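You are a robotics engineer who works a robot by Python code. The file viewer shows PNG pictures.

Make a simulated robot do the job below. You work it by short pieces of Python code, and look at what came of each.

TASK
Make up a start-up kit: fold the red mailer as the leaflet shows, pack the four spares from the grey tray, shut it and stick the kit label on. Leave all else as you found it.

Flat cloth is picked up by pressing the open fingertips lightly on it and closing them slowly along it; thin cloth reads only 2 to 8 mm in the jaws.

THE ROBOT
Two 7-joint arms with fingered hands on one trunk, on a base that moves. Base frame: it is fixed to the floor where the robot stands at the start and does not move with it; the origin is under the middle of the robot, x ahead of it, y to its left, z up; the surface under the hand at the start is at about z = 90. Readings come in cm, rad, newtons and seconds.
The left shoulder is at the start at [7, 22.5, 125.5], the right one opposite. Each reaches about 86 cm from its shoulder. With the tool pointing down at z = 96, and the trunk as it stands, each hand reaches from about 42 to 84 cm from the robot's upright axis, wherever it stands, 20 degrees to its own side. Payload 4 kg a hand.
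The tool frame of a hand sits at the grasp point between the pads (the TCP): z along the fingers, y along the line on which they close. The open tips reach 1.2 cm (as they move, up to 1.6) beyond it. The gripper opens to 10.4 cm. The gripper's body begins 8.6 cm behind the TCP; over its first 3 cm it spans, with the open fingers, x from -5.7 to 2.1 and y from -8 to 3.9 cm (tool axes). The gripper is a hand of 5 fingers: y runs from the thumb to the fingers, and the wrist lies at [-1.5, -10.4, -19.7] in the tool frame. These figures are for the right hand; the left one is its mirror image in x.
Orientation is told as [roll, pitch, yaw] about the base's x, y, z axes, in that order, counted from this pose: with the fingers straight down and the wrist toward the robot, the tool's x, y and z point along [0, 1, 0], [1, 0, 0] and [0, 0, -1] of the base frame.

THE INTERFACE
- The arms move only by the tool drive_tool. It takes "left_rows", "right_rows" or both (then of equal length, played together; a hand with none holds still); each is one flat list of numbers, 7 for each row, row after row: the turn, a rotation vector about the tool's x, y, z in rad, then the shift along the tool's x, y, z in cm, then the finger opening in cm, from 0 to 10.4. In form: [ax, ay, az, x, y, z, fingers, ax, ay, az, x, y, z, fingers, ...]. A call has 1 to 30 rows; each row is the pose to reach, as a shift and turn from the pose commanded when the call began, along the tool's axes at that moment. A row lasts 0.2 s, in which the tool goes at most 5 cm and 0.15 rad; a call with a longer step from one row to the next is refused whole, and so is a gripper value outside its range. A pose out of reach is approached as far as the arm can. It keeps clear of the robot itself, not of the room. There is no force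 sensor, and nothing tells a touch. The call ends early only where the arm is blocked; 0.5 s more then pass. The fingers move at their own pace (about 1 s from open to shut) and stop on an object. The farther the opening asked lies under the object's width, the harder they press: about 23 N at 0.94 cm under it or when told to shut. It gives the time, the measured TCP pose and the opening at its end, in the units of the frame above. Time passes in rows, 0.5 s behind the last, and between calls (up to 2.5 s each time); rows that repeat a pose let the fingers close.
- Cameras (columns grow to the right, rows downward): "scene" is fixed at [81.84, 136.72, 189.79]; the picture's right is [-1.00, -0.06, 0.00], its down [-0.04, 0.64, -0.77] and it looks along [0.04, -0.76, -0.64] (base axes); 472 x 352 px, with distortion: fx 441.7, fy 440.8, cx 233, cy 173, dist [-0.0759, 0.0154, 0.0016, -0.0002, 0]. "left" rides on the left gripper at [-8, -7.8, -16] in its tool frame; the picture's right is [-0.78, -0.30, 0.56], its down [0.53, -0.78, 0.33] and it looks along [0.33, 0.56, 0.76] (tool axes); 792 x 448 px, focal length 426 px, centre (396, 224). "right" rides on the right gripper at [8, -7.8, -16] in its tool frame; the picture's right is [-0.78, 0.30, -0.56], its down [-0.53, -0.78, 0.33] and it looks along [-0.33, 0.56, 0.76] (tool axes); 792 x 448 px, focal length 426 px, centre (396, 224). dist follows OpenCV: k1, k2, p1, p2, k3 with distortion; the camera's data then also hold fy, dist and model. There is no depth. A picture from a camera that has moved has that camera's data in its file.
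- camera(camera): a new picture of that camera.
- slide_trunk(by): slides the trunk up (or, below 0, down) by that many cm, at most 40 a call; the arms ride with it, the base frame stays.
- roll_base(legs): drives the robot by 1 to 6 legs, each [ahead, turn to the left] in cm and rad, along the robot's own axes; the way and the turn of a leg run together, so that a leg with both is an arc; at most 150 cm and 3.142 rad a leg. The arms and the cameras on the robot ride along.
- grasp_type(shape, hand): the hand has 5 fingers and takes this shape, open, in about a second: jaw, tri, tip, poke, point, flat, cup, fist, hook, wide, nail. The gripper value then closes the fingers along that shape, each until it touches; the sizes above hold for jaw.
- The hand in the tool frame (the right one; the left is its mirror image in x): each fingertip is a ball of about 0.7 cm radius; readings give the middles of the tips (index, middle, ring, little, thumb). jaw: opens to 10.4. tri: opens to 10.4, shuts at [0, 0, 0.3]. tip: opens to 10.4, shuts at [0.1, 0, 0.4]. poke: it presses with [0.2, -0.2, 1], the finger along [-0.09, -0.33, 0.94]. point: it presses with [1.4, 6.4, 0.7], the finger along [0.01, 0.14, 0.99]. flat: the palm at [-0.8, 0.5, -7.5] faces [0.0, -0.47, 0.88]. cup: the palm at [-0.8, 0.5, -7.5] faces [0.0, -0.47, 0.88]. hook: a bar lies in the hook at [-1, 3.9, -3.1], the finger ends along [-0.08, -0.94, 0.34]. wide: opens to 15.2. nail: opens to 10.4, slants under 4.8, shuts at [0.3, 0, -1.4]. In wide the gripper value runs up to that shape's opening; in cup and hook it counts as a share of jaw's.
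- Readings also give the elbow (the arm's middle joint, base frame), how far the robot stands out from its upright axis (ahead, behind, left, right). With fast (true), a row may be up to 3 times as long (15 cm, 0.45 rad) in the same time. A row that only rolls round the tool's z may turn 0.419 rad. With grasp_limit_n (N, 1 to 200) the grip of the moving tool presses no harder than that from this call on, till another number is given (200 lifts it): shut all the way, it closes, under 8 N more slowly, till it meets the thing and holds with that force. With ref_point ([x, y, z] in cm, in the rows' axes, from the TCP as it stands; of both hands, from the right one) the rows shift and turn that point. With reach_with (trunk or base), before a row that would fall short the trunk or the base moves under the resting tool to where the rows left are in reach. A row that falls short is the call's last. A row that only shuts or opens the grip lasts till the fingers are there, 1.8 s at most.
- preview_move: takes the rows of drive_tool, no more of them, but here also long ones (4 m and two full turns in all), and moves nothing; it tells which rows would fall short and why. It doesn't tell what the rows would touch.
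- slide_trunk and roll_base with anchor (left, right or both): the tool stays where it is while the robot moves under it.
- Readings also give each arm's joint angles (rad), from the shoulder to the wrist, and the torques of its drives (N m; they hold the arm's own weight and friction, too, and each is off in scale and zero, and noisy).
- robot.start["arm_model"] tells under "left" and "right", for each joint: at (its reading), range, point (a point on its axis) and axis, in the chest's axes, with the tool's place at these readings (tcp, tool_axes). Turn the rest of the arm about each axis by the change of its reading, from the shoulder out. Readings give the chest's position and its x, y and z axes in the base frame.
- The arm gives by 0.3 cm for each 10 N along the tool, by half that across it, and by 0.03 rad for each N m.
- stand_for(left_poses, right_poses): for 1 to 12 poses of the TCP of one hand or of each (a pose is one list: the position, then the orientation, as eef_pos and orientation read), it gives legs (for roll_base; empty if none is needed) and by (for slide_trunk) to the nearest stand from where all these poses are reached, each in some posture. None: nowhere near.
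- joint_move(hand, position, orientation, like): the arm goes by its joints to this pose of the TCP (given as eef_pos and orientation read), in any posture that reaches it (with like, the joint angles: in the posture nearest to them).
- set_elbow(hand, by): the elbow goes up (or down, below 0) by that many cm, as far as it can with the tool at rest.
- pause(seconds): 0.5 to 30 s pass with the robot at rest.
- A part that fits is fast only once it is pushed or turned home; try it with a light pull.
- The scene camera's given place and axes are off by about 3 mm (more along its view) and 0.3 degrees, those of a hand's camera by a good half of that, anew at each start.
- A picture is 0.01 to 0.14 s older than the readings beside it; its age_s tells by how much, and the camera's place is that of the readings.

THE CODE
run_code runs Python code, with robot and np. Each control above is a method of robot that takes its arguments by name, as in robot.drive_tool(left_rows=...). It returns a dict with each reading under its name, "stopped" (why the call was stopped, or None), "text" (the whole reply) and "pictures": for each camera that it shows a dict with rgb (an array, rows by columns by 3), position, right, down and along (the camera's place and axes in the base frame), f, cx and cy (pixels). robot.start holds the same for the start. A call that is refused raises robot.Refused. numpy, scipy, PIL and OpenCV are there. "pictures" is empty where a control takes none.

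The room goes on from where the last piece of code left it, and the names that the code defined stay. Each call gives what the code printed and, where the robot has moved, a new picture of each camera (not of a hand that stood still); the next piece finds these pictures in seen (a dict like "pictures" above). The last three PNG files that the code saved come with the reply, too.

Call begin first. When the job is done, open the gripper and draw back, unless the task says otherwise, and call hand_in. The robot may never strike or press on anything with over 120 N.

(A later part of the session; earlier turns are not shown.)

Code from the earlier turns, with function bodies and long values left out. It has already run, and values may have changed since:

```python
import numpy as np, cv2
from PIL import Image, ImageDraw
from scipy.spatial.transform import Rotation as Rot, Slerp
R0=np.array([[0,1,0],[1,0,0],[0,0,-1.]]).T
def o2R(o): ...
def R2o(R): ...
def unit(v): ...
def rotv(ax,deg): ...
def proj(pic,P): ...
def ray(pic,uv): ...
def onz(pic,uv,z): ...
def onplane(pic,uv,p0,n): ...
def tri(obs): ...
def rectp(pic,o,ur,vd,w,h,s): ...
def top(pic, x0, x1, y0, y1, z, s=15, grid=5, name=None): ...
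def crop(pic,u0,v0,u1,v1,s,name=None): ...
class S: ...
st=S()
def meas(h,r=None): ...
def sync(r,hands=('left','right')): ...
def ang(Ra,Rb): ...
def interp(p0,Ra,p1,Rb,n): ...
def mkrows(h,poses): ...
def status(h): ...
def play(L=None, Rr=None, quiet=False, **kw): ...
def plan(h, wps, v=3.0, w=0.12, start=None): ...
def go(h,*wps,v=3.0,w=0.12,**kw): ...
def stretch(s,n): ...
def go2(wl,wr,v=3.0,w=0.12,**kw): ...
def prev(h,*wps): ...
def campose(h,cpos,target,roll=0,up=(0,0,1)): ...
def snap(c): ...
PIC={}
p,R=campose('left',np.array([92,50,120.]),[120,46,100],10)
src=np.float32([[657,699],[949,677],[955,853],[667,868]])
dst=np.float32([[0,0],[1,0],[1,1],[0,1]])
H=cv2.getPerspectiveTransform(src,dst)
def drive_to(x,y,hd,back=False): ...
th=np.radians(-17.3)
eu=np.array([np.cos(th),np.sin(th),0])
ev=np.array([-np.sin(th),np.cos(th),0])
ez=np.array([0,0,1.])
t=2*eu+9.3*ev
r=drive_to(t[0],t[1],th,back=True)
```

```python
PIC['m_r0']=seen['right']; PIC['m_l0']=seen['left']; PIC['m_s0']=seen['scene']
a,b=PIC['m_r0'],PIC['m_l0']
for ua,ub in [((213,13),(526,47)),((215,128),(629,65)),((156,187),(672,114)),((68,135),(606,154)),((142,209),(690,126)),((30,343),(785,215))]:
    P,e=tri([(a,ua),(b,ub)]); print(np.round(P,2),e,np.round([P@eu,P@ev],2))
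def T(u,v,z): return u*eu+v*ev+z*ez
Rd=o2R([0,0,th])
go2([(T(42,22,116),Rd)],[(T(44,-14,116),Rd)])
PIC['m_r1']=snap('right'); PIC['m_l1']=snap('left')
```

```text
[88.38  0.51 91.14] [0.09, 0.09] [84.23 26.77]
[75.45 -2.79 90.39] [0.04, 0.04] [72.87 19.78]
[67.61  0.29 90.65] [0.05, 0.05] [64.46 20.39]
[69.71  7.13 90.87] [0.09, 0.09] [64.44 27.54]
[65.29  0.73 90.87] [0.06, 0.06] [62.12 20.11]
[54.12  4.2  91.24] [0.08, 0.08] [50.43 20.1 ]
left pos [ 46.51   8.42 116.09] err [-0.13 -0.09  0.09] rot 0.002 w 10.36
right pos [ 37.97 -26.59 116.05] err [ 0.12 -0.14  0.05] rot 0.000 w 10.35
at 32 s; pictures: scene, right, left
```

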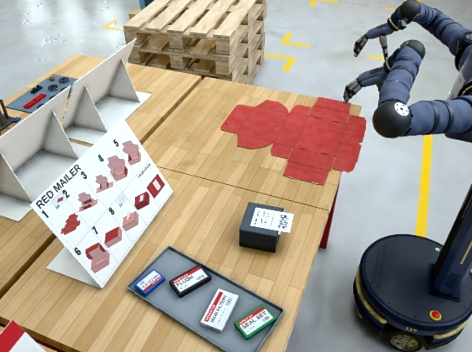

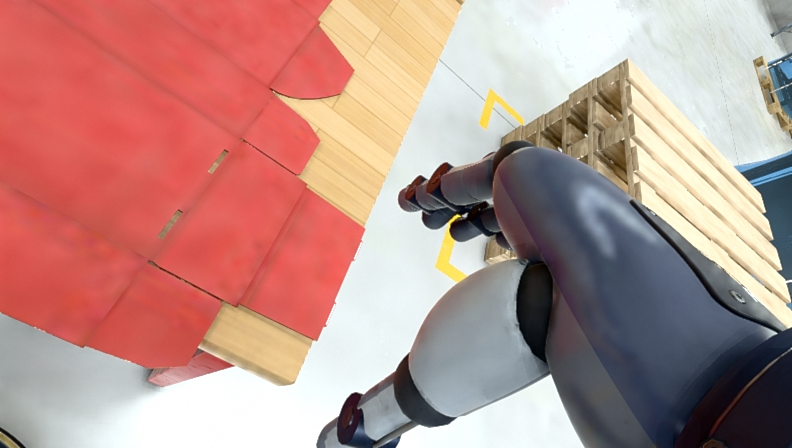

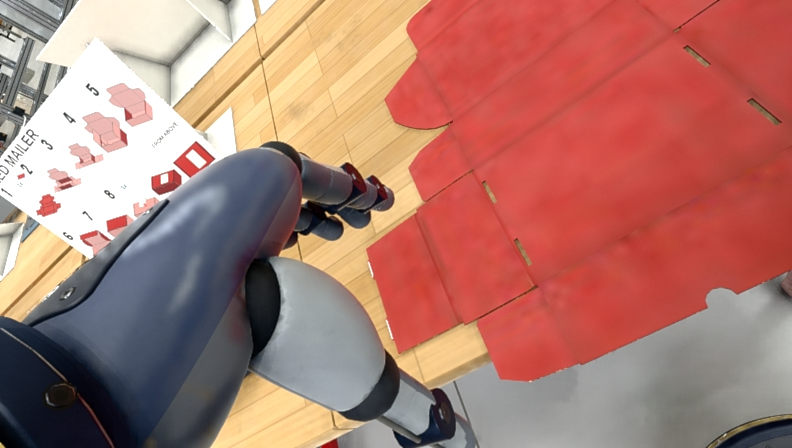

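```python
W=np.stack([eu,ev,ez],1)   # table -> base
def meas(h,r=None):
    r=r or st.last
    return W.T@np.array(r[h+'_eef_pos'],float), W.T@o2R(r[h+'_orientation'])
def tp(pic):
    if pic.get('T'): return pic
    q=dict(pic)
    for k in ('position','right','down','along'): q[k]=W.T@np.array(pic[k])
    q['T']=True; return q
def snap(c):
    r=robot.camera(camera=c); return tp(r['pictures'][c])
for h in ('left','right'): st.cmd[h]=(W.T@st.cmd[h][0],W.T@st.cmd[h][1])
for k in PIC: PIC[k]=tp(PIC[k])
print(status('left'),status('right'))
top(PIC['m_r0'],38,100,-25,42,90.7,s=18,grid=5,name='a.png')
top(PIC['m_r1'],38,100,-25,42,90.7,s=18,grid=5,name='b.png')
top(PIC['m_l1'],38,100,-25,42,90.7,s=18,grid=5,name='c.png')
```

```text
left pos [ 41.9   21.87 116.09] err [-0.1  -0.13  0.09] rot 0.002 w 10.36 right pos [ 44.16 -14.1  116.05] err [ 0.16 -0.1   0.05] rot 0.000 w 10.35
at 32 s; pictures: a.png, b.png, c.png
```

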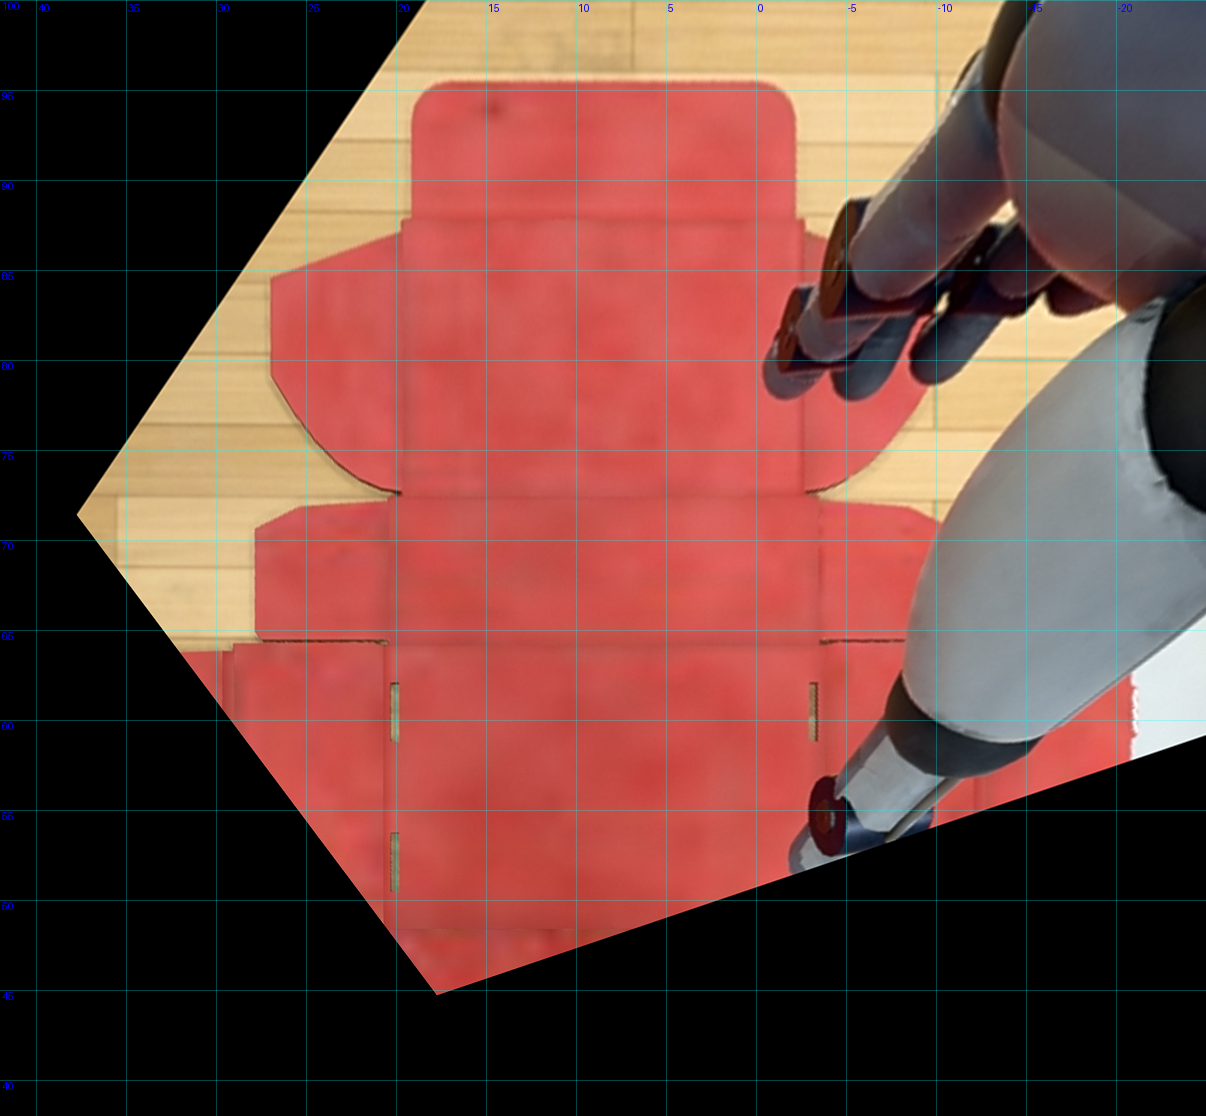

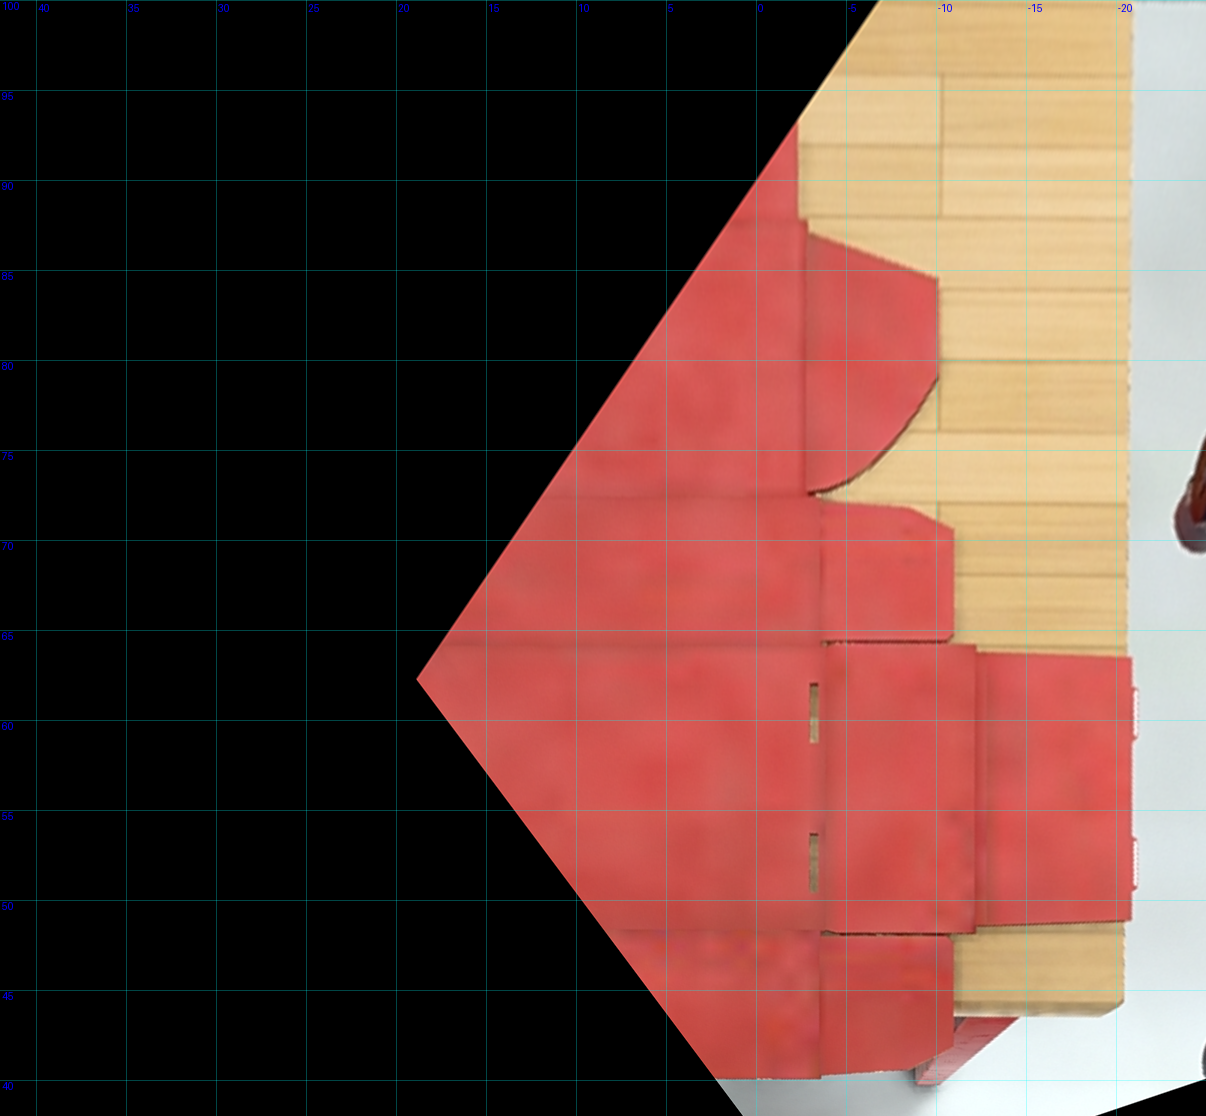

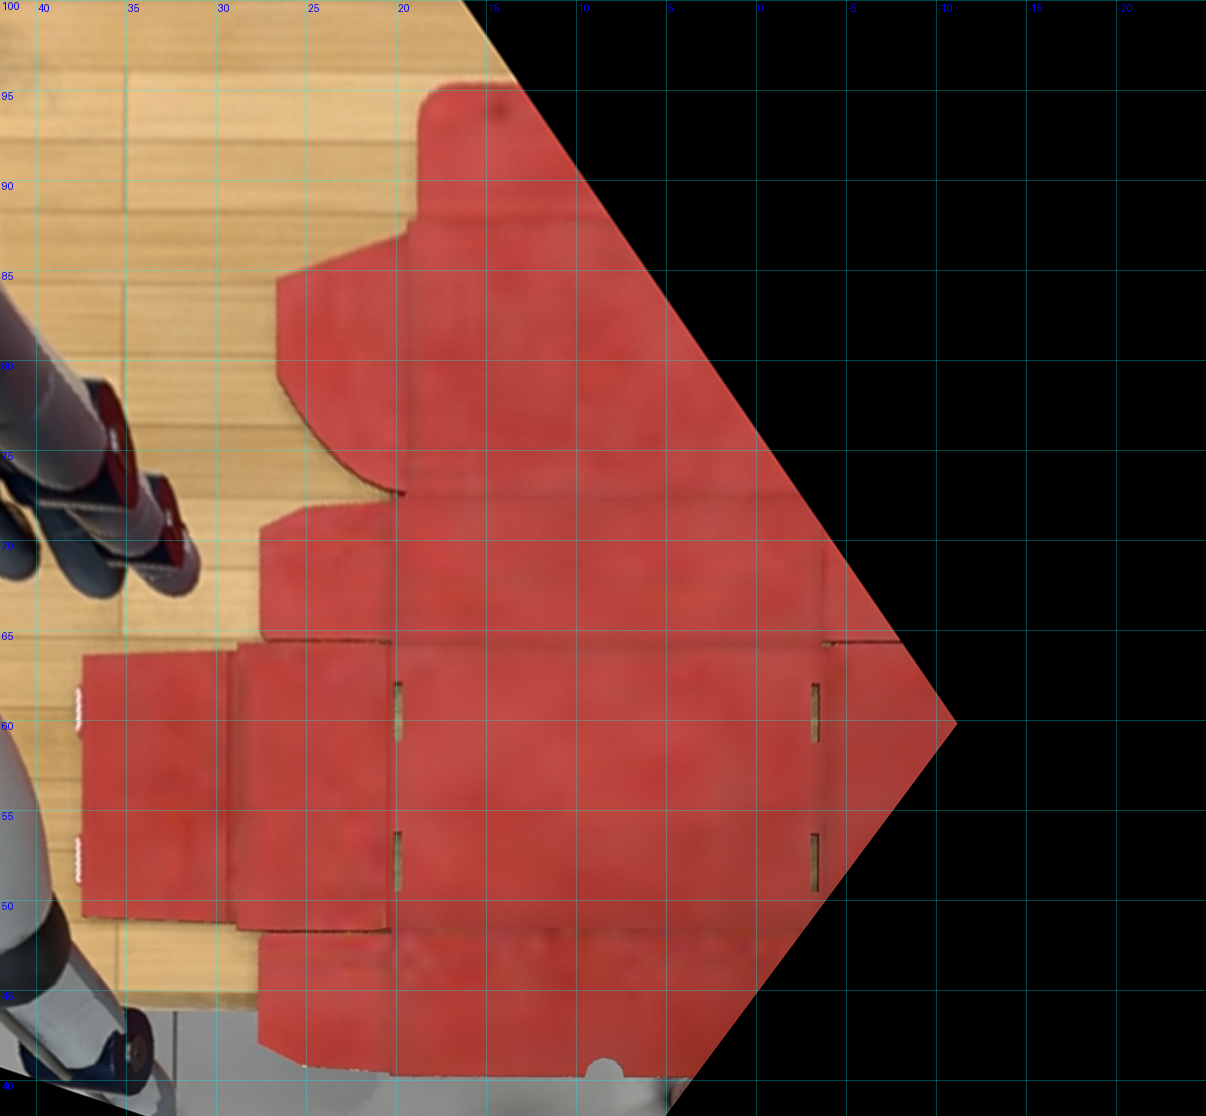

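```python
Rd=R0.copy()
def shape(h,s):
    r=robot.grasp_type(shape=s,hand=h); st.last=r; st.grip[h]=min(r[h+'_width'],10.4); return r
p,R=campose('left',np.array([46,28,122.]),[58,-10,116],0)
print(np.round(p,1),np.round(R2o(R),2)); print(prev('left',(p,R)))
p,R=campose('left',np.array([40,32,128.]),[52,-10,112],20)
print(np.round(p,1),np.round(R2o(R),2)); print(prev('left',(p,R)))
```

```text
[ 51.2  10.3 115.6] [-0.92 -0.76 -0.85]
every row is in reach
left fingertips at the last pose, as now bent (base frame): [[52.9, -9.3, 119.9], [54.2, -9.9, 119.0], [55.7, -10.1, 118.2], [57.9, -8.9, 118.0], [49.9, -1.6, 111.6]]
[ 45.5  16.1 118.2] [-0.43 -0.63 -1.28]
every row is in reach
left fingertips at the last pose, as now bent (base frame): [[47.3, -2.9, 121.7], [48.8, -3.5, 121.1], [50.5, -3.8, 120.8], [52.6, -2.9, 121.6], [47.9, 6.5, 114.6]]
at 32 s; pictures: scene
```

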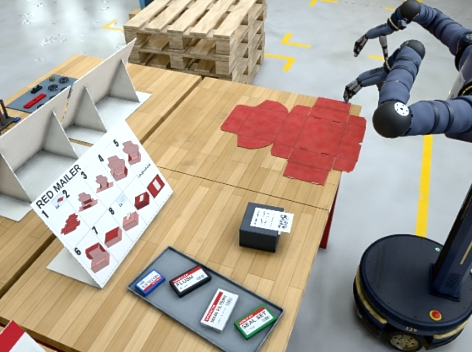

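```python
p,R=campose('left',np.array([52,30,124.]),[66,-8,110],10)
print(np.round(p,1),np.round(R2o(R),2)); print(prev('left',(p,R)))
go2([(p,R)],[([58,-8,108],Rd)])
SH={}
ims=[]
for s in ['jaw','point','poke','flat','nail','fist','hook','tip']:
    r=shape('right',s); pic=snap('left'); SH[s]=(pic,meas('right'),r['right_fingertips']); print(s,r['right_fingertips'],r['right_width'])
    pp,RR=meas('right')
    im=rectp(pic,pp+np.array([12,0,26]),[-1,0,0],[0,0,-1],30,30,12); ims.append(im)
Image.fromarray(np.vstack([np.hstack(ims[:4]),np.hstack(ims[4:])])).save('a.png')
```

```text
[ 58.1  14.2 114.4] [-0.63 -0.63 -1.02]
every row is in reach
left fingertips at the last pose, as now bent (base frame): [[60.0, -8.4, 118.0], [61.4, -8.8, 117.1], [63.1, -8.9, 116.6], [65.2, -7.7, 117.0], [58.2, 0.7, 110.8]]
left pos [ 57.96  14.06 114.33] err [-0.15 -0.1  -0.04] rot 0.006 w 10.36
right pos [ 58.16  -8.16 108.14] err [ 0.16 -0.16  0.14] rot 0.000 w 10.35
jaw [[0.63, 5.87, 0.34], [-1.11, 5.92, 0.46], [-2.81, 5.87, 0.05], [-4.23, 5.73, -1.9], [-0.03, -5.86, 0.2]] 10.35
point [[1.39, 6.62, -0.08], [-0.95, -0.64, -5.61], [-2.55, -1.17, -5.84], [-3.87, -1.08, -6.24], [1.87, 3.29, -2.77]] 0.02
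poke [[0.2, 0.4, 0.42], [-0.88, -0.33, -4.28], [-2.51, -0.73, -4.91], [-3.72, -0.87, -5.58], [1.12, 0.19, -3.87]] 0.02
flat [[1.13, 9.51, -2.34], [-1.15, 10.38, -1.6], [-3.29, 8.88, -1.47], [-5.58, 6.67, -2.87], [4.09, 5.55, -4.71]] 9.6
nail [[0.0, 5.87, 0.1], [-0.94, -0.36, -4.3], [-2.53, -0.68, -4.86], [-3.92, -0.81, -5.7], [0.72, -5.01, 0.42]] 9.3
fist [[0.62, -0.74, -5.29], [-1.01, -0.67, -5.49], [-2.49, -1.09, -5.8], [-3.77, -1.08, -6.2], [2.04, 2.14, -1.93]] 0.01
hook [[0.81, 3.26, -1.54], [-1.04, 3.72, -0.99], [-2.82, 3.37, -1.26], [-4.62, 2.39, -2.87], [4.9, 4.89, -4.14]] 4.0
tip [[0.04, 5.63, 0.27], [-0.92, -0.3, -4.51], [-2.41, -0.72, -5.32], [-3.81, -0.82, -5.7], [0.84, -5.33, 0.39]] 9.74
at 46 s; pictures: scene, right, left, a.png
```

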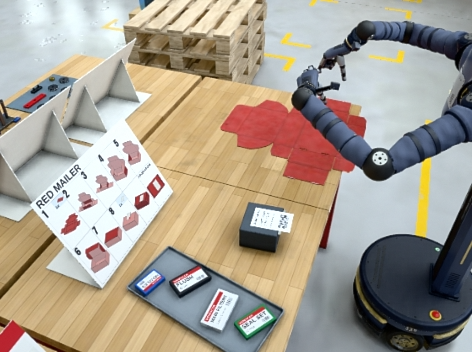

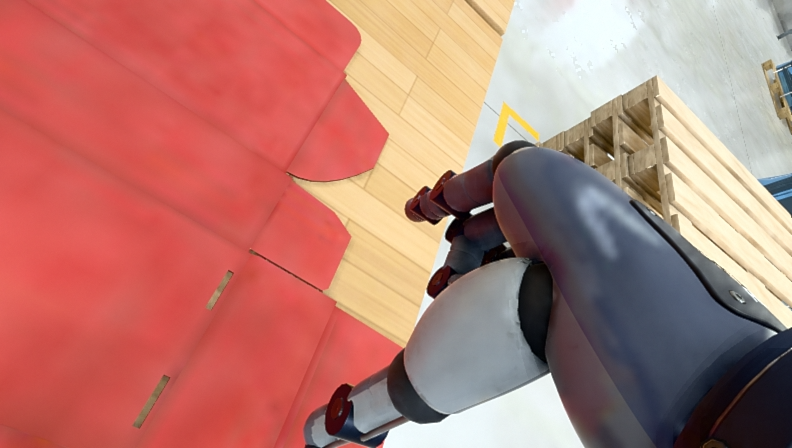

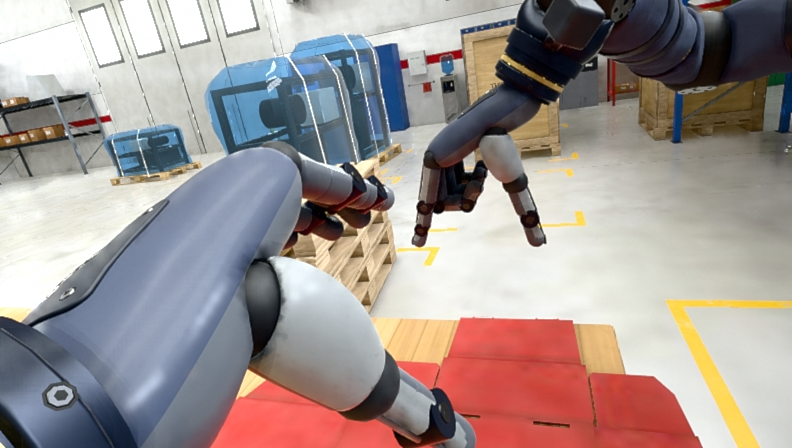

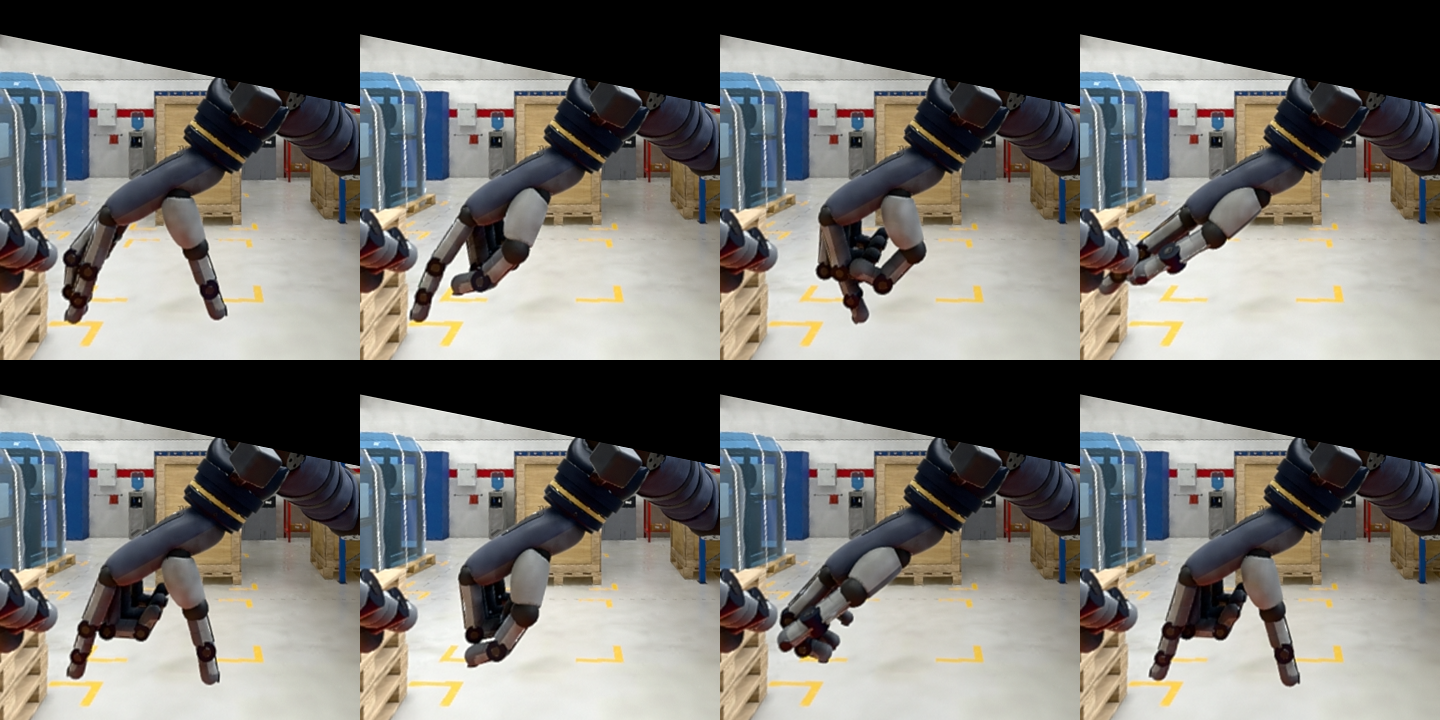

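```python
AM=robot.start['arm_model']
def fk(h,q):
    m=AM[h]; R=np.eye(3); t=np.zeros(3); ax=[]; pt=[]
    for i in range(7):
        a=R@np.array(m['axis'][i]); p=R@np.array(m['point'][i])+t; ax.append(a); pt.append(p)
        Ri=Rot.from_rotvec(a*(q[i]-m['at'][i])).as_matrix(); R=Ri@R; t=Ri@(t-p)+p
    return R@np.array(m['tcp'])+t, R@np.array(m['tool_axes']).T, np.array(ax), np.array(pt)
def force(h,r0,r=None):
    r=r or st.last
    p,R,ax,pt=fk(h,r[h+'_joint angles']); J=np.cross(ax,p-pt)/100
    dt=np.array(r[h+'_joint torques'])-np.array(r0[h+'_joint torques'])
    F=np.linalg.lstsq(J,-dt,rcond=None)[0]
    return W.T@np.array(r['chest axes']).T@F
def tips(h):
    p,R=meas(h); return p+np.array(st.last[h+'_fingertips'])@R.T
def ori(yaw=0,pitch=0,roll=0):
    # degrees; pitch>0 tips the fingers forward/up, applied before yaw
    return rotv([0,0,1],yaw)@rotv([0,1,0],-pitch)@rotv([1,0,0],roll)@R0
shape('right','point')
go('right',([40,-16,108],Rd))
RL=ori(-80)
print(prev('left',([57.5,12,100],RL),([57.5,12,92],RL)))
go('left',([57.5,14,104],RL),([57.5,12,94],RL))
r0=st.last
for z in [93,92.5,92.2,91.9,91.6,91.3]:
    go('left',([57.5,12,z],RL),quiet=True); print(z,status('left'),np.round(force('left',r0),1),np.round(tips('left')[:,2],2))
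    if force('left',r0)[2]>12: break
```

```text
right pos [ 42.9  -15.05 108.19] err [2.9  0.95 0.19] rot 0.000 w 0.00
every row is in reach
left fingertips at the last pose, as now bent (base frame): [[56.9, -11.3, 91.8], [58.6, -11.6, 91.7], [60.3, -11.9, 92.1], [61.8, -11.8, 94.0], [59.0, 0.2, 91.9]]
left pos [57.34 11.98 94.04] err [-0.16 -0.02  0.04] rot 0.005 w 10.36
93 left pos [57.23 12.11 93.12] err [-0.27  0.11  0.12] rot 0.006 w 10.36 [-0.4  0.6  1.2] [92.82 92.71 93.1  95.01 92.91]
92.5 left pos [57.35 11.96 92.46] err [-0.15 -0.04 -0.04] rot 0.005 w 10.36 [-0.9  1.6  1.9] [92.15 92.05 92.45 94.35 92.25]
92.2 left pos [57.4  11.94 92.32] err [-0.1  -0.06  0.12] rot 0.005 w 10.36 [-1.3  1.9  2.4] [92.01 91.91 92.31 94.21 92.11]
91.9 left pos [57.33 12.   92.04] err [-0.17  0.    0.14] rot 0.005 w 10.36 [-0.3  0.5  1.3] [91.73 91.63 92.03 93.93 91.83]
91.6 left pos [57.19 11.98 91.7 ] err [-0.31 -0.02  0.1 ] rot 0.006 w 10.36 [-1.1  1.7  2. ] [91.4  91.29 91.68 93.59 91.49]
91.3 left pos [57.39 12.01 91.49] err [-0.11  0.01  0.19] rot 0.004 w 10.36 [-1.4  2.3  3.7] [91.2  91.09 91.49 93.4  91.27]
at 57 s; pictures: scene, right, left
```

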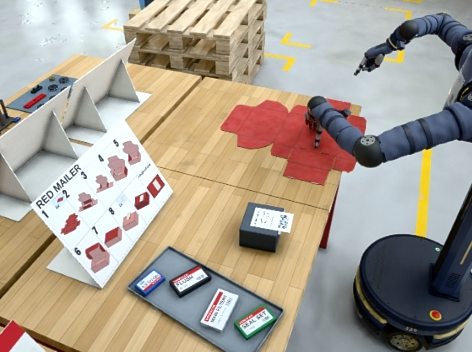

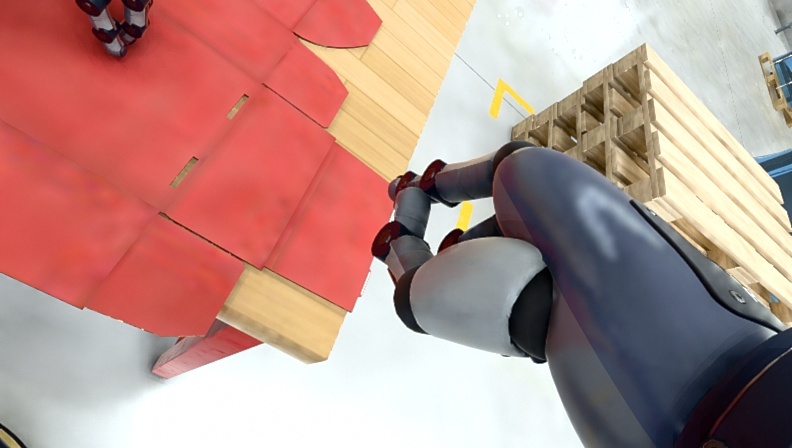

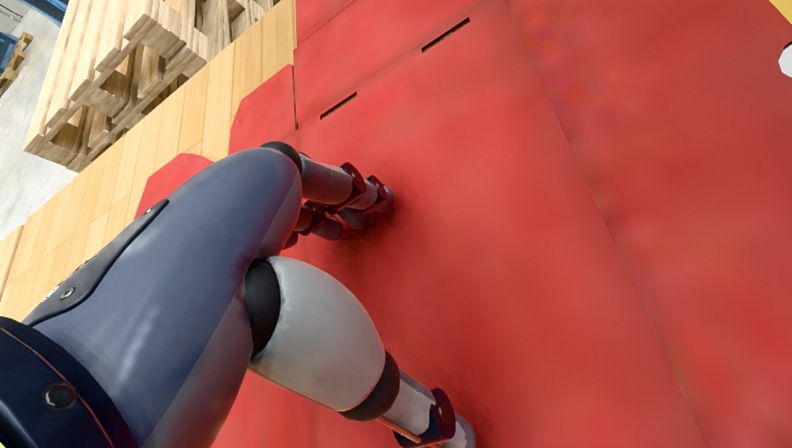

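```python
print(status('right')); print(st.last['text']); print([k for k in st.last.keys()])
for z in [91.1,90.9]:
    go('left',([57.5,12,z],RL),quiet=True); print(z,status('left'),np.round(force('left',r0),1),np.round(tips('left')[:,2],2),st.last['left_fingertips'])
    if force('left',r0)[2]>12: break
```

```text
right pos [ 42.92 -15.06 108.19] err [2.92 0.94 0.19] rot 0.000 w 0.00
time: 56.7
left_eef_pos: [58.37, -5.6, 91.49]
left_orientation: [-0.002, 0.001, -1.695]
left_width: 10.36
left_shape: jaw
left_fingertips: [[-0.62, 5.8, 0.29], [1.13, 5.88, 0.39], [2.8, 6.0, -0.01], [4.31, 5.77, -1.92], [0.06, -6.0, 0.23]]
left_joint angles: [1.162, 0.494, -1.381, 1.44, 1.562, -0.953, -0.59]
left_joint torques: [17.83, -0.55, 6.98, 1.38, 0.54, 0.62, -0.14]
left_elbow: [48.72, 32.96, 113.49]
right_eef_pos: [36.5, -27.14, 108.19]
right_orientation: [0.0, 0.0, -0.302]
right_width: 0.0
right_shape: point
right_fingertips: [[1.32, 5.94, 0.31], [-1.03, -0.75, -5.76], [-2.48, -1.0, -6.41], [-3.6, -1.03, -6.66], [1.75, 3.08, -2.71]]
right_joint angles: [1.204, 1.299, -1.058, 2.512, -2.094, 1.491, -1.974]
right_joint torques: [9.97, 3.08, 5.45, 0.43, -0.61, -0.41, -0.02]
right_elbow: [5.48, -48.17, 122.34]
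left joints allow a turn about the tool's z of: [1.745, -3.491]
trunk travel left (down, up): [-74.7, 19.3]
robot x, y, heading: [4.87, 8.1, -0.304]
stands out: [61.7, 27.0, 43.8, 60.6]
chest position: [4.98, 8.43, 125.19]
chest axes: [[0.9546, -0.2978, -0.0001], [0.2978, 0.9546, 0.0001], [0.0001, -0.0001, 1.0]]
['stopped', 'text', 'time', 'left_eef_pos', 'left_orientation', 'left_width', 'left_shape', 'left_fingertips', 'left_joint angles', 'left_joint torques', 'left_elbow', 'right_eef_pos', 'right_orientation', 'right_width', 'right_shape', 'right_fingertips', 'right_joint angles', 'right_joint torques', 'right_elbow', "left joints allow a turn about the tool's z of", 'trunk travel left (down, up)', 'robot x, y, heading', 'stands out', 'chest position', 'chest axes', 'pictures']
91.1 left pos [57.4  11.98 91.45] err [-0.1  -0.02  0.35] rot 0.007 w 10.34 [-0.6  1.3  5.4] [91.18 91.07 91.47 93.37 91.2 ] [[-0.62, 5.8, 0.29], [1.13, 5.88, 0.39], [2.8, 6.0, -0.01], [4.31, 5.77, -1.92], [0.06, -6.0, 0.23]]
90.9 left pos [57.35 11.76 91.26] err [-0.15 -0.24  0.36] rot 0.010 w 10.31 [-0.1  1.2  8.4] [91.02 90.92 91.32 93.23 90.98] [[-0.62, 5.8, 0.29], [1.13, 5.88, 0.39], [2.8, 6.0, -0.01], [4.31, 5.77, -1.92], [0.06, -6.0, 0.23]]
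at 58 s; pictures: scene
```

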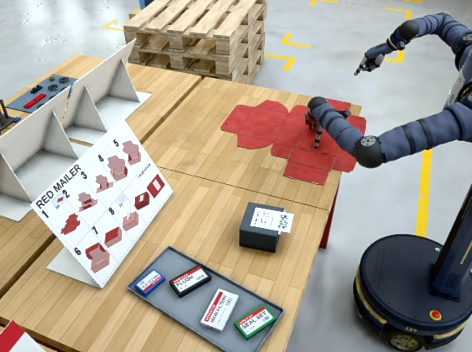

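```python
KNOWN=('time:','left_','right_','trunk travel','robot x','stands out','chest ','left joints allow','right joints allow')
def extra(r): return [l for l in r['text'].split('\n') if l.strip() and not l.startswith(KNOWN)]
def play(L=None,Rr=None,quiet=False,**kw):
    n=max(len(L or []),len(Rr or []))
    seq={}
    for h,s in (('left',L),('right',Rr)):
        if s: seq[h]=list(s)+[s[-1]]*(n-len(s))
    for i in range(0,n,30):
        a={h+'_rows':mkrows(h,s[i:i+30]) for h,s in seq.items()}
        r=robot.drive_tool(**a,**kw); st.last=r
        for h,s in seq.items():
            e=s[i:i+30][-1]; st.cmd[h]=(np.array(e[0]),np.array(e[1])); st.grip[h]=e[2]
        ex=extra(r)
        far=[h for h in seq if np.linalg.norm(meas(h)[0]-st.cmd[h][0])>1.5 or ang(meas(h)[1],st.cmd[h][1])>0.1]
        if r['stopped'] or ex or far:
            print('NOTE',r['stopped'],ex,far)
            for h in seq: print(status(h))
            if r['stopped'] or far:
                sync(r,list(seq) if r['stopped'] else far); raise RuntimeError('move fell short')
    if not quiet:
        for h in seq: print(status(h))
    return True
def prev(h,*wps):
    s=[(np.array(wp[0],float),wp[1],st.grip[h]) for wp in wps]
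    r=robot.preview_move(**{h+'_rows':mkrows(h,s)})
    return r['text'].split('\n')[0]
sync(st.last,['right'])
go('left',([57.5,12,97],RL))
r=robot.roll_base(legs=[[-6,0]]); sync(r); print(r['robot x, y, heading'])
shape('right','flat')
def at(tip,R,off): return np.array(tip,float)-R@np.array(off,float)
FM=np.array(st.last['right_fingertips'][1]); print(st.last['right_fingertips'])
Z0=90.3
def wall_tip(c,r,phi,out,off=0.85):
    # c: point on crease, out: unit vector of the flat flap's direction
    f=np.radians(phi); out=np.array(out,float)
    d=out*np.cos(f)+ez*np.sin(f); n=out*np.sin(f)-ez*np.cos(f)
    return np.array(c,float)+r*d+off*n
for yaw in (0,15,30):
    RR=ori(yaw,35)
    wps=[(at([34,4,100],RR,FM),RR),(at([36,4,88],RR,FM),RR)]+[(at(wall_tip([48.3,4,Z0],6,f,[-1,0,0]),RR,FM),RR) for f in (-10,30,60,90,125)]
    print(yaw,prev('right',*wps))
```

```text
left pos [57.38 11.84 97.17] err [-0.12 -0.16  0.17] rot 0.005 w 10.38
[-0.73, 10.59, -0.302]
[[1.15, 9.08, -1.85], [-1.06, 9.89, -1.21], [-3.13, 8.86, -1.62], [-5.64, 6.71, -2.8], [4.06, 5.62, -4.65]]
0 right hand would fall short: row 1, 2, 3, 4, 5, 6, 7 (row 1: joint 4 at its end (1 is at the shoulder); short by 27.0 cm and 0.611 rad; another posture of the arm reaches the last pose; with reach_with the robot looks for a place from which the rows are in reach)
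15 right hand would fall short: row 1, 2, 3, 4, 5, 6, 7 (row 1: joint 4 at its end (1 is at the shoulder); short by 25.5 cm and 0.663 rad; another posture of the arm reaches the last pose; with reach_with the robot looks for a place from which the rows are in reach)
30 right hand would fall short: row 1, 2, 3, 4, 5, 6, 7 (row 1: joint 4 at its end (1 is at the shoulder); short by 24.0 cm and 0.803 rad; another posture of the arm reaches the last pose; with reach_with the robot looks for a place from which the rows are in reach)
at 61 s; pictures: scene, right, left
```

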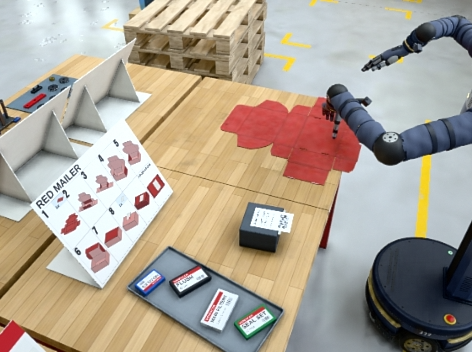

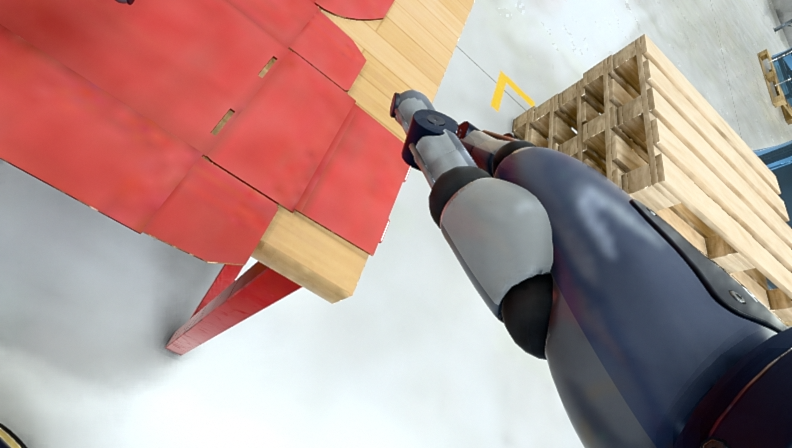

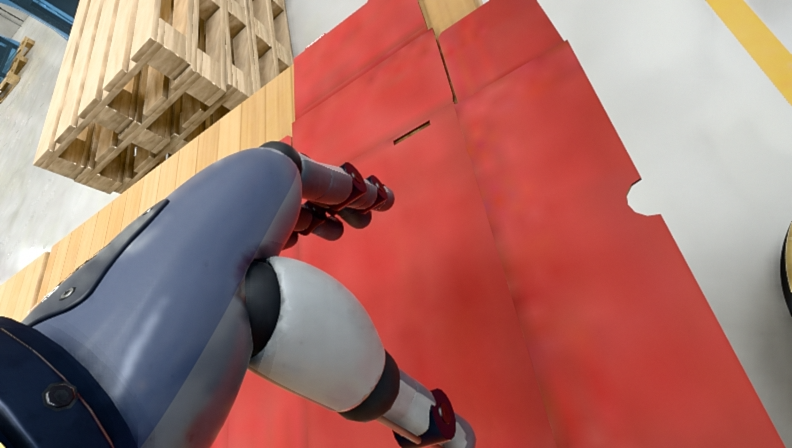

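```python
for q4 in (0.05,0.5,1,1.5,2,2.5):
    q=list(AM['right']['at']); q[3]=q4; p,R,ax,pt=fk('right',q); print(q4,round(np.linalg.norm(pt[5]-pt[1]),1),end='; ')
print()
r=robot.slide_trunk(by=10); sync(r); print(status('left'),status('right'))
for yaw in (0,15,30):
  for pitch in (25,35):
    RR=ori(yaw,pitch)
    wps=[(at([40,-8,104],RR,FM),RR),(at([38,0,94],RR,FM),RR),(at([38,4,88],RR,FM),RR)]+[(at(wall_tip([48.3,4,Z0],6,f,[-1,0,0]),RR,FM),RR) for f in (-10,30,60,90,125)]
    print(yaw,pitch,prev('right',*wps))
```

```text
0.05 64.1; 0.5 63.0; 1 58.1; 1.5 49.6; 2 38.0; 2.5 24.1; 
left pos [ 51.34  11.73 106.96] err [0. 0. 0.] rot 0.000 w 10.38 right pos [ 36.99 -15.21 118.05] err [0. 0. 0.] rot 0.000 w 0.00
0 25 right hand would fall short: row 1, 2, 3, 4, 5, 6, 7, 8 (row 1: joint 4 at its end (1 is at the shoulder); short by 21.6 cm and 0.436 rad; another posture of the arm reaches the last pose; with reach_with the robot looks for a place from which the rows are in reach)
0 35 right hand would fall short: row 1, 2, 3, 4, 5, 6, 7, 8 (row 1: joint 4 at its end (1 is at the shoulder); short by 22.6 cm and 0.611 rad; another posture of the arm reaches the last pose; with reach_with the robot looks for a place from which the rows are in reach)
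15 25 right hand would fall short: row 1, 2, 3, 4, 5, 6, 7, 8 (row 1: joint 4 at its end (1 is at the shoulder); short by 20.9 cm and 0.506 rad; another posture of the arm reaches the last pose; with reach_with the robot looks for a place from which the rows are in reach)
15 35 right hand would fall short: row 1, 2, 3, 4, 5, 6, 7, 8 (row 1: joint 4 at its end (1 is at the shoulder); short by 22.0 cm and 0.663 rad; another posture of the arm reaches the last pose; with reach_with the robot looks for a place from which the rows are in reach)
30 25 right hand would fall short: row 1, 2, 3, 4, 5, 6, 7, 8 (row 1: joint 4 at its end (1 is at the shoulder); short by 20.2 cm and 0.681 rad; another posture of the arm reaches the last pose; with reach_with the robot looks for a place from which the rows are in reach)
30 35 right hand would fall short: row 1, 2, 3, 4, 5, 6, 7, 8 (row 1: joint 4 at its end (1 is at the shoulder); short by 21.4 cm and 0.785 rad; another posture of the arm reaches the last pose; with reach_with the robot looks for a place from which the rows are in reach)
at 63 s; pictures: scene, right, left
```

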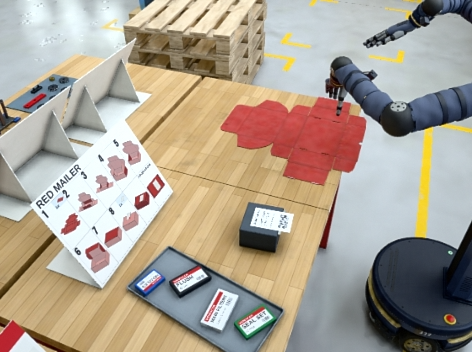

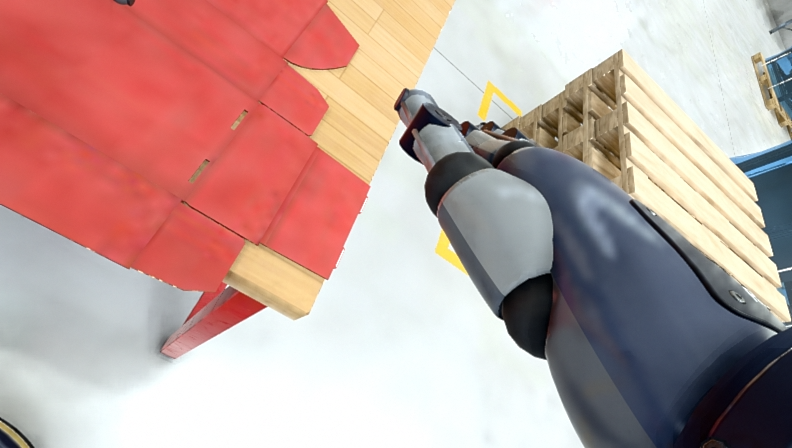

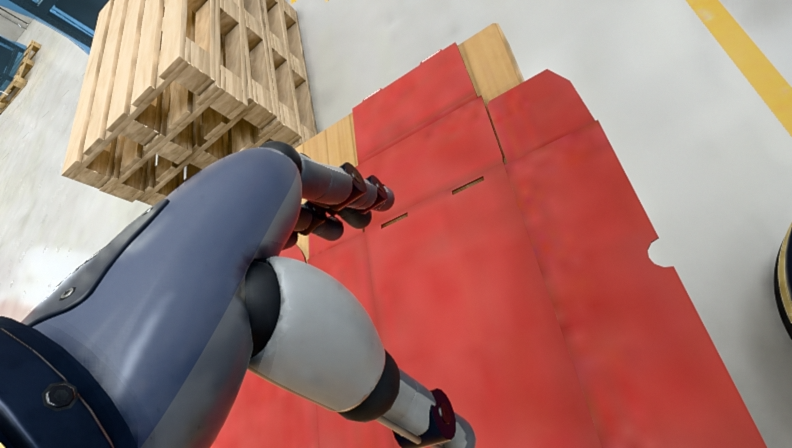

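```python
go('right',([38,-15,104],Rd,10.4)); print(st.last['right_fingertips'],st.last['right_joint angles'])
FM=np.array(st.last['right_fingertips'][1])
for yaw in (0,15,30):
  for pitch in (25,35):
    RR=ori(yaw,pitch)
    wps=[(at([38,0,94],RR,FM),RR),(at([38,4,88],RR,FM),RR)]+[(at(wall_tip([48.3,4,Z0],6,f,[-1,0,0]),RR,FM),RR) for f in (-10,30,60,90,125)]
    print(yaw,pitch,prev('right',*wps))
```

```text
right pos [ 37.76 -15.03 104.  ] err [-0.24 -0.03  0.  ] rot 0.002 w 0.00
[[1.14, 9.24, -1.97], [-1.12, 10.55, -1.89], [-3.28, 9.8, -2.43], [-5.52, 7.52, -3.59], [3.93, 5.64, -4.67]] [0.862, 1.246, -1.271, 2.402, -2.609, 1.241, -1.866]
0 25 right hand would fall short: row 1, 2, 3, 4, 5, 6, 7 (row 1: joint 5 at its end (1 is at the shoulder); short by 20.6 cm and 0.367 rad; another posture of the arm reaches the last pose; with reach_with the robot looks for a place from which the rows are in reach)
0 35 right hand would fall short: row 1, 2, 3, 4, 5, 6, 7 (row 1: joint 5 at its end (1 is at the shoulder); short by 21.8 cm and 0.524 rad; another posture of the arm reaches the last pose; with reach_with the robot looks for a place from which the rows are in reach)
15 25 right hand would fall short: row 1, 2, 3, 4, 5, 6, 7 (row 1: joint 5 at its end (1 is at the shoulder); short by 19.3 cm and 0.419 rad; another posture of the arm reaches the last pose; with reach_with the robot looks for a place from which the rows are in reach)
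15 35 right hand would fall short: row 1, 2, 3, 4, 5, 6, 7 (row 1: joint 5 at its end (1 is at the shoulder); short by 20.7 cm and 0.576 rad; another posture of the arm reaches the last pose; with reach_with the robot looks for a place from which the rows are in reach)
30 25 right hand would fall short: row 1, 2, 3, 4, 5, 6, 7 (row 1: joint 5 at its end (1 is at the shoulder); short by 17.6 cm and 0.559 rad; another posture of the arm reaches the last pose; with reach_with the robot looks for a place from which the rows are in reach)
30 35 right hand would fall short: row 1, 2, 3, 4, 5, 6, 7 (row 1: joint 5 at its end (1 is at the shoulder); short by 18.1 cm and 0.646 rad; another posture of the arm reaches the last pose; with reach_with the robot looks for a place from which the rows are in reach)
at 65 s; pictures: scene, right
```

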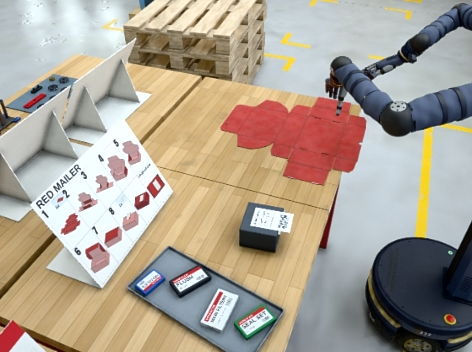

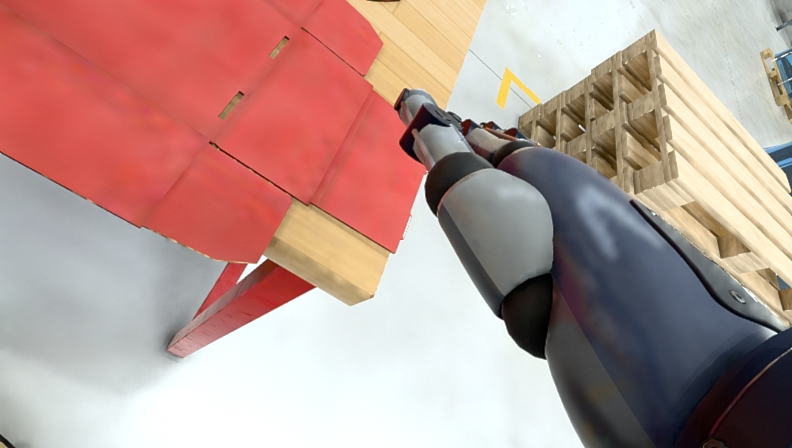

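```python
from scipy.optimize import least_squares
print(np.round(fk('right',AM['left']['at'])[0],1),np.round(fk('right',AM['left']['at'])[1],2))
def chest(r=None):
    r=r or st.last
    return W.T@np.array(r['chest position']), W.T@np.array(r['chest axes']).T
def ik(h,p,R,q0,ch=None,wq=0.02):
    c,C=ch or chest(); pl=C.T@(np.array(p)-c); Rl=C.T@R
    rg=np.array(AM[h]['range']); mid=rg.mean(1); half=(rg[:,1]-rg[:,0])/2
    def f(q):
        pp,RR,_,_=fk(h,q)
        return np.r_[(pp-pl),30*Rot.from_matrix(Rl.T@RR).as_rotvec(),wq*5*(q-q0),0.3*((q-mid)/half)**5]
    s=least_squares(f,np.clip(q0,rg[:,0]+.01,rg[:,1]-.01),bounds=(rg[:,0],rg[:,1]))
    pp,RR,_,pt=fk(h,s.x)
    return s.x,np.linalg.norm(pp-pl),ang(RR,Rl),c+C@pt[3]
def ikpath(h,wps,q0=None,ch=None):
    q=np.array(q0 if q0 is not None else st.last[h+'_joint angles'])
    for wp in wps:
        q,e,a,el=ik(h,wp[0],wp[1],q,ch); print(np.round(q,2),round(e,2),round(a,3),'elbow',np.round(el))
    return q
q0=np.array([0.862,1.246,-1.271,2.402,0.53,-1.241,1.27])
RR=ori(15,30)
wps=[([45,-15,108],Rd),(at([38,0,94],RR,FM),RR),(at([38,4,88],RR,FM),RR)]+[(at(wall_tip([48.3,4,Z0],6,f,[-1,0,0]),RR,FM),RR) for f in (-10,30,60,90,125)]
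ikpath('right',wps,q0)
```

```text
[ 50.9 -37.4  -6.1] [[ 0.  1.  0.]
 [ 1. -0.  0.]
 [ 0.  0. -1.]]
[ 1.05  1.13 -1.23  2.21  0.74 -1.27  1.12] 0.0 0.0 elbow [ 17. -42. 128.]
[ 0.28  0.81 -1.63  2.02 -1.02 -1.15  1.81] 0.0 0.0 elbow [ 10. -36. 112.]
[ 0.17  0.62 -1.52  1.75 -1.11 -1.07  1.85] 0.0 0.0 elbow [  8. -31. 107.]
[ 0.19  0.6  -1.41  1.72 -1.05 -0.96  1.8 ] 0.0 0.0 elbow [  9. -30. 107.]
[ 0.17  0.65 -1.36  1.88 -0.96 -0.98  1.65] 0.0 0.0 elbow [  8. -31. 108.]
[ 0.19  0.66 -1.3   1.94 -0.87 -0.97  1.56] 0.0 0.0 elbow [  9. -32. 108.]
[ 0.24  0.65 -1.26  1.94 -0.78 -0.94  1.5 ] 0.0 0.0 elbow [ 10. -31. 108.]
[ 0.29  0.61 -1.22  1.85 -0.72 -0.87  1.48] 0.0 0.0 elbow [ 12. -30. 108.]
at 65 s; pictures: none, as the robot has not moved
```

```python
def jmove(h,p,R,like=None):
    kw={} if like is None else {'like':[float(x) for x in like]}
    r=robot.joint_move(hand=h,position=[float(x) for x in W@np.array(p,float)],orientation=[float(x) for x in R2o(W@R)],**kw)
    st.last=r; st.cmd[h]=(np.array(p,float),R); print(r['stopped'],extra(r),status(h),r[h+'_joint angles'])
    if np.linalg.norm(meas(h)[0]-st.cmd[h][0])>0.6: sync(r,[h])
go('right',([52,-24,116],Rd))
q,_,_,_=ik('right',[52,-24,116],Rd,np.array([1.05,1.13,-1.23,2.21,0.74,-1.27,1.12])); print(q)
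jmove('right',[52,-24,116],Rd,q)
print(prev('right',*wps))
```

```text
right pos [ 51.8  -23.92 116.12] err [-0.2   0.08  0.12] rot 0.002 w 0.00
[ 1.22559168  1.19877204 -1.13639504  1.90396194  1.07869892 -1.21178942
  0.71622022]
None [] right pos [ 52.   -23.96 115.92] err [-0.    0.04 -0.08] rot 0.003 w 0.00 [1.213, 1.194, -1.121, 1.904, 1.079, -1.216, 0.714]
every row is in reach
at 72 s; pictures: scene, right
```

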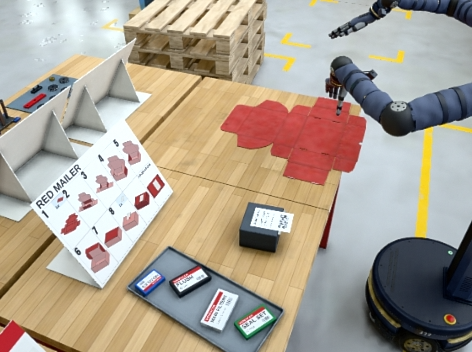

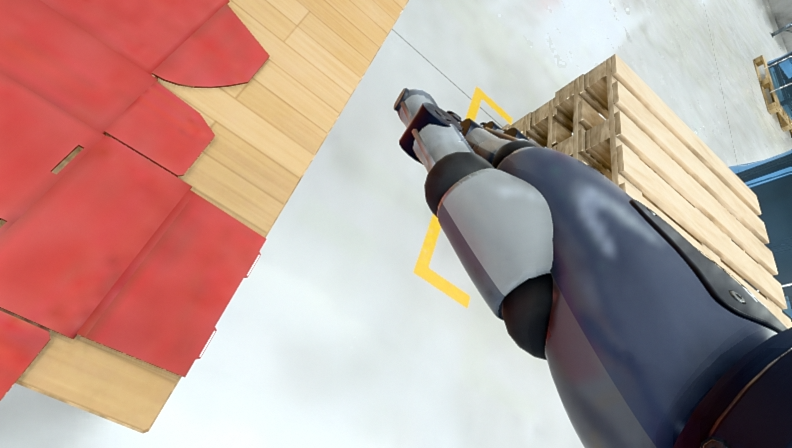

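```python
RL=ori(-80); RR=ori(12,30)
go('left',([58,13,100],RL),([58,13,93],RL))
r0=st.last
go('left',([58,13,90.95],RL),v=1); print(np.round(force('left',r0),1))
go('right',([45,-15,108],Rd),(at([36,-2,96],RR,FM),RR),(at([37,5,87.8],RR,FM),RR),(at([42.3,5,87.8],RR,FM),RR))
print(np.round(tips('right'),1)); r1=st.last
CF=[48.3,5,Z0]
go('right',*[(at(wall_tip(CF,6,f,[-1,0,0]),RR,FM),RR) for f in range(-10,46,5)],v=1)
print(np.round(force('right',r1),1))
```

```text
left pos [58.06 12.95 93.15] err [ 0.06 -0.05  0.15] rot 0.004 w 10.38
left pos [58.04 12.93 91.39] err [ 0.04 -0.07  0.44] rot 0.011 w 10.35
[0.4 1.1 3.9]
right pos [34.01  4.43 80.9 ] err [-0.04  0.04  0.01] rot 0.004 w 0.00
[[40.7  6.9 87.4]
 [42.3  5.1 87.8]
 [41.8  2.8 87.9]
 [39.8  0.  87.8]
 [35.7  8.8 87.8]]
right pos [34.92  4.35 86.9 ] err [-0.29 -0.04 -0.13] rot 0.004 w 0.00
[-4.6  1.2 -5.8]
at 82 s; pictures: scene, right, left
```

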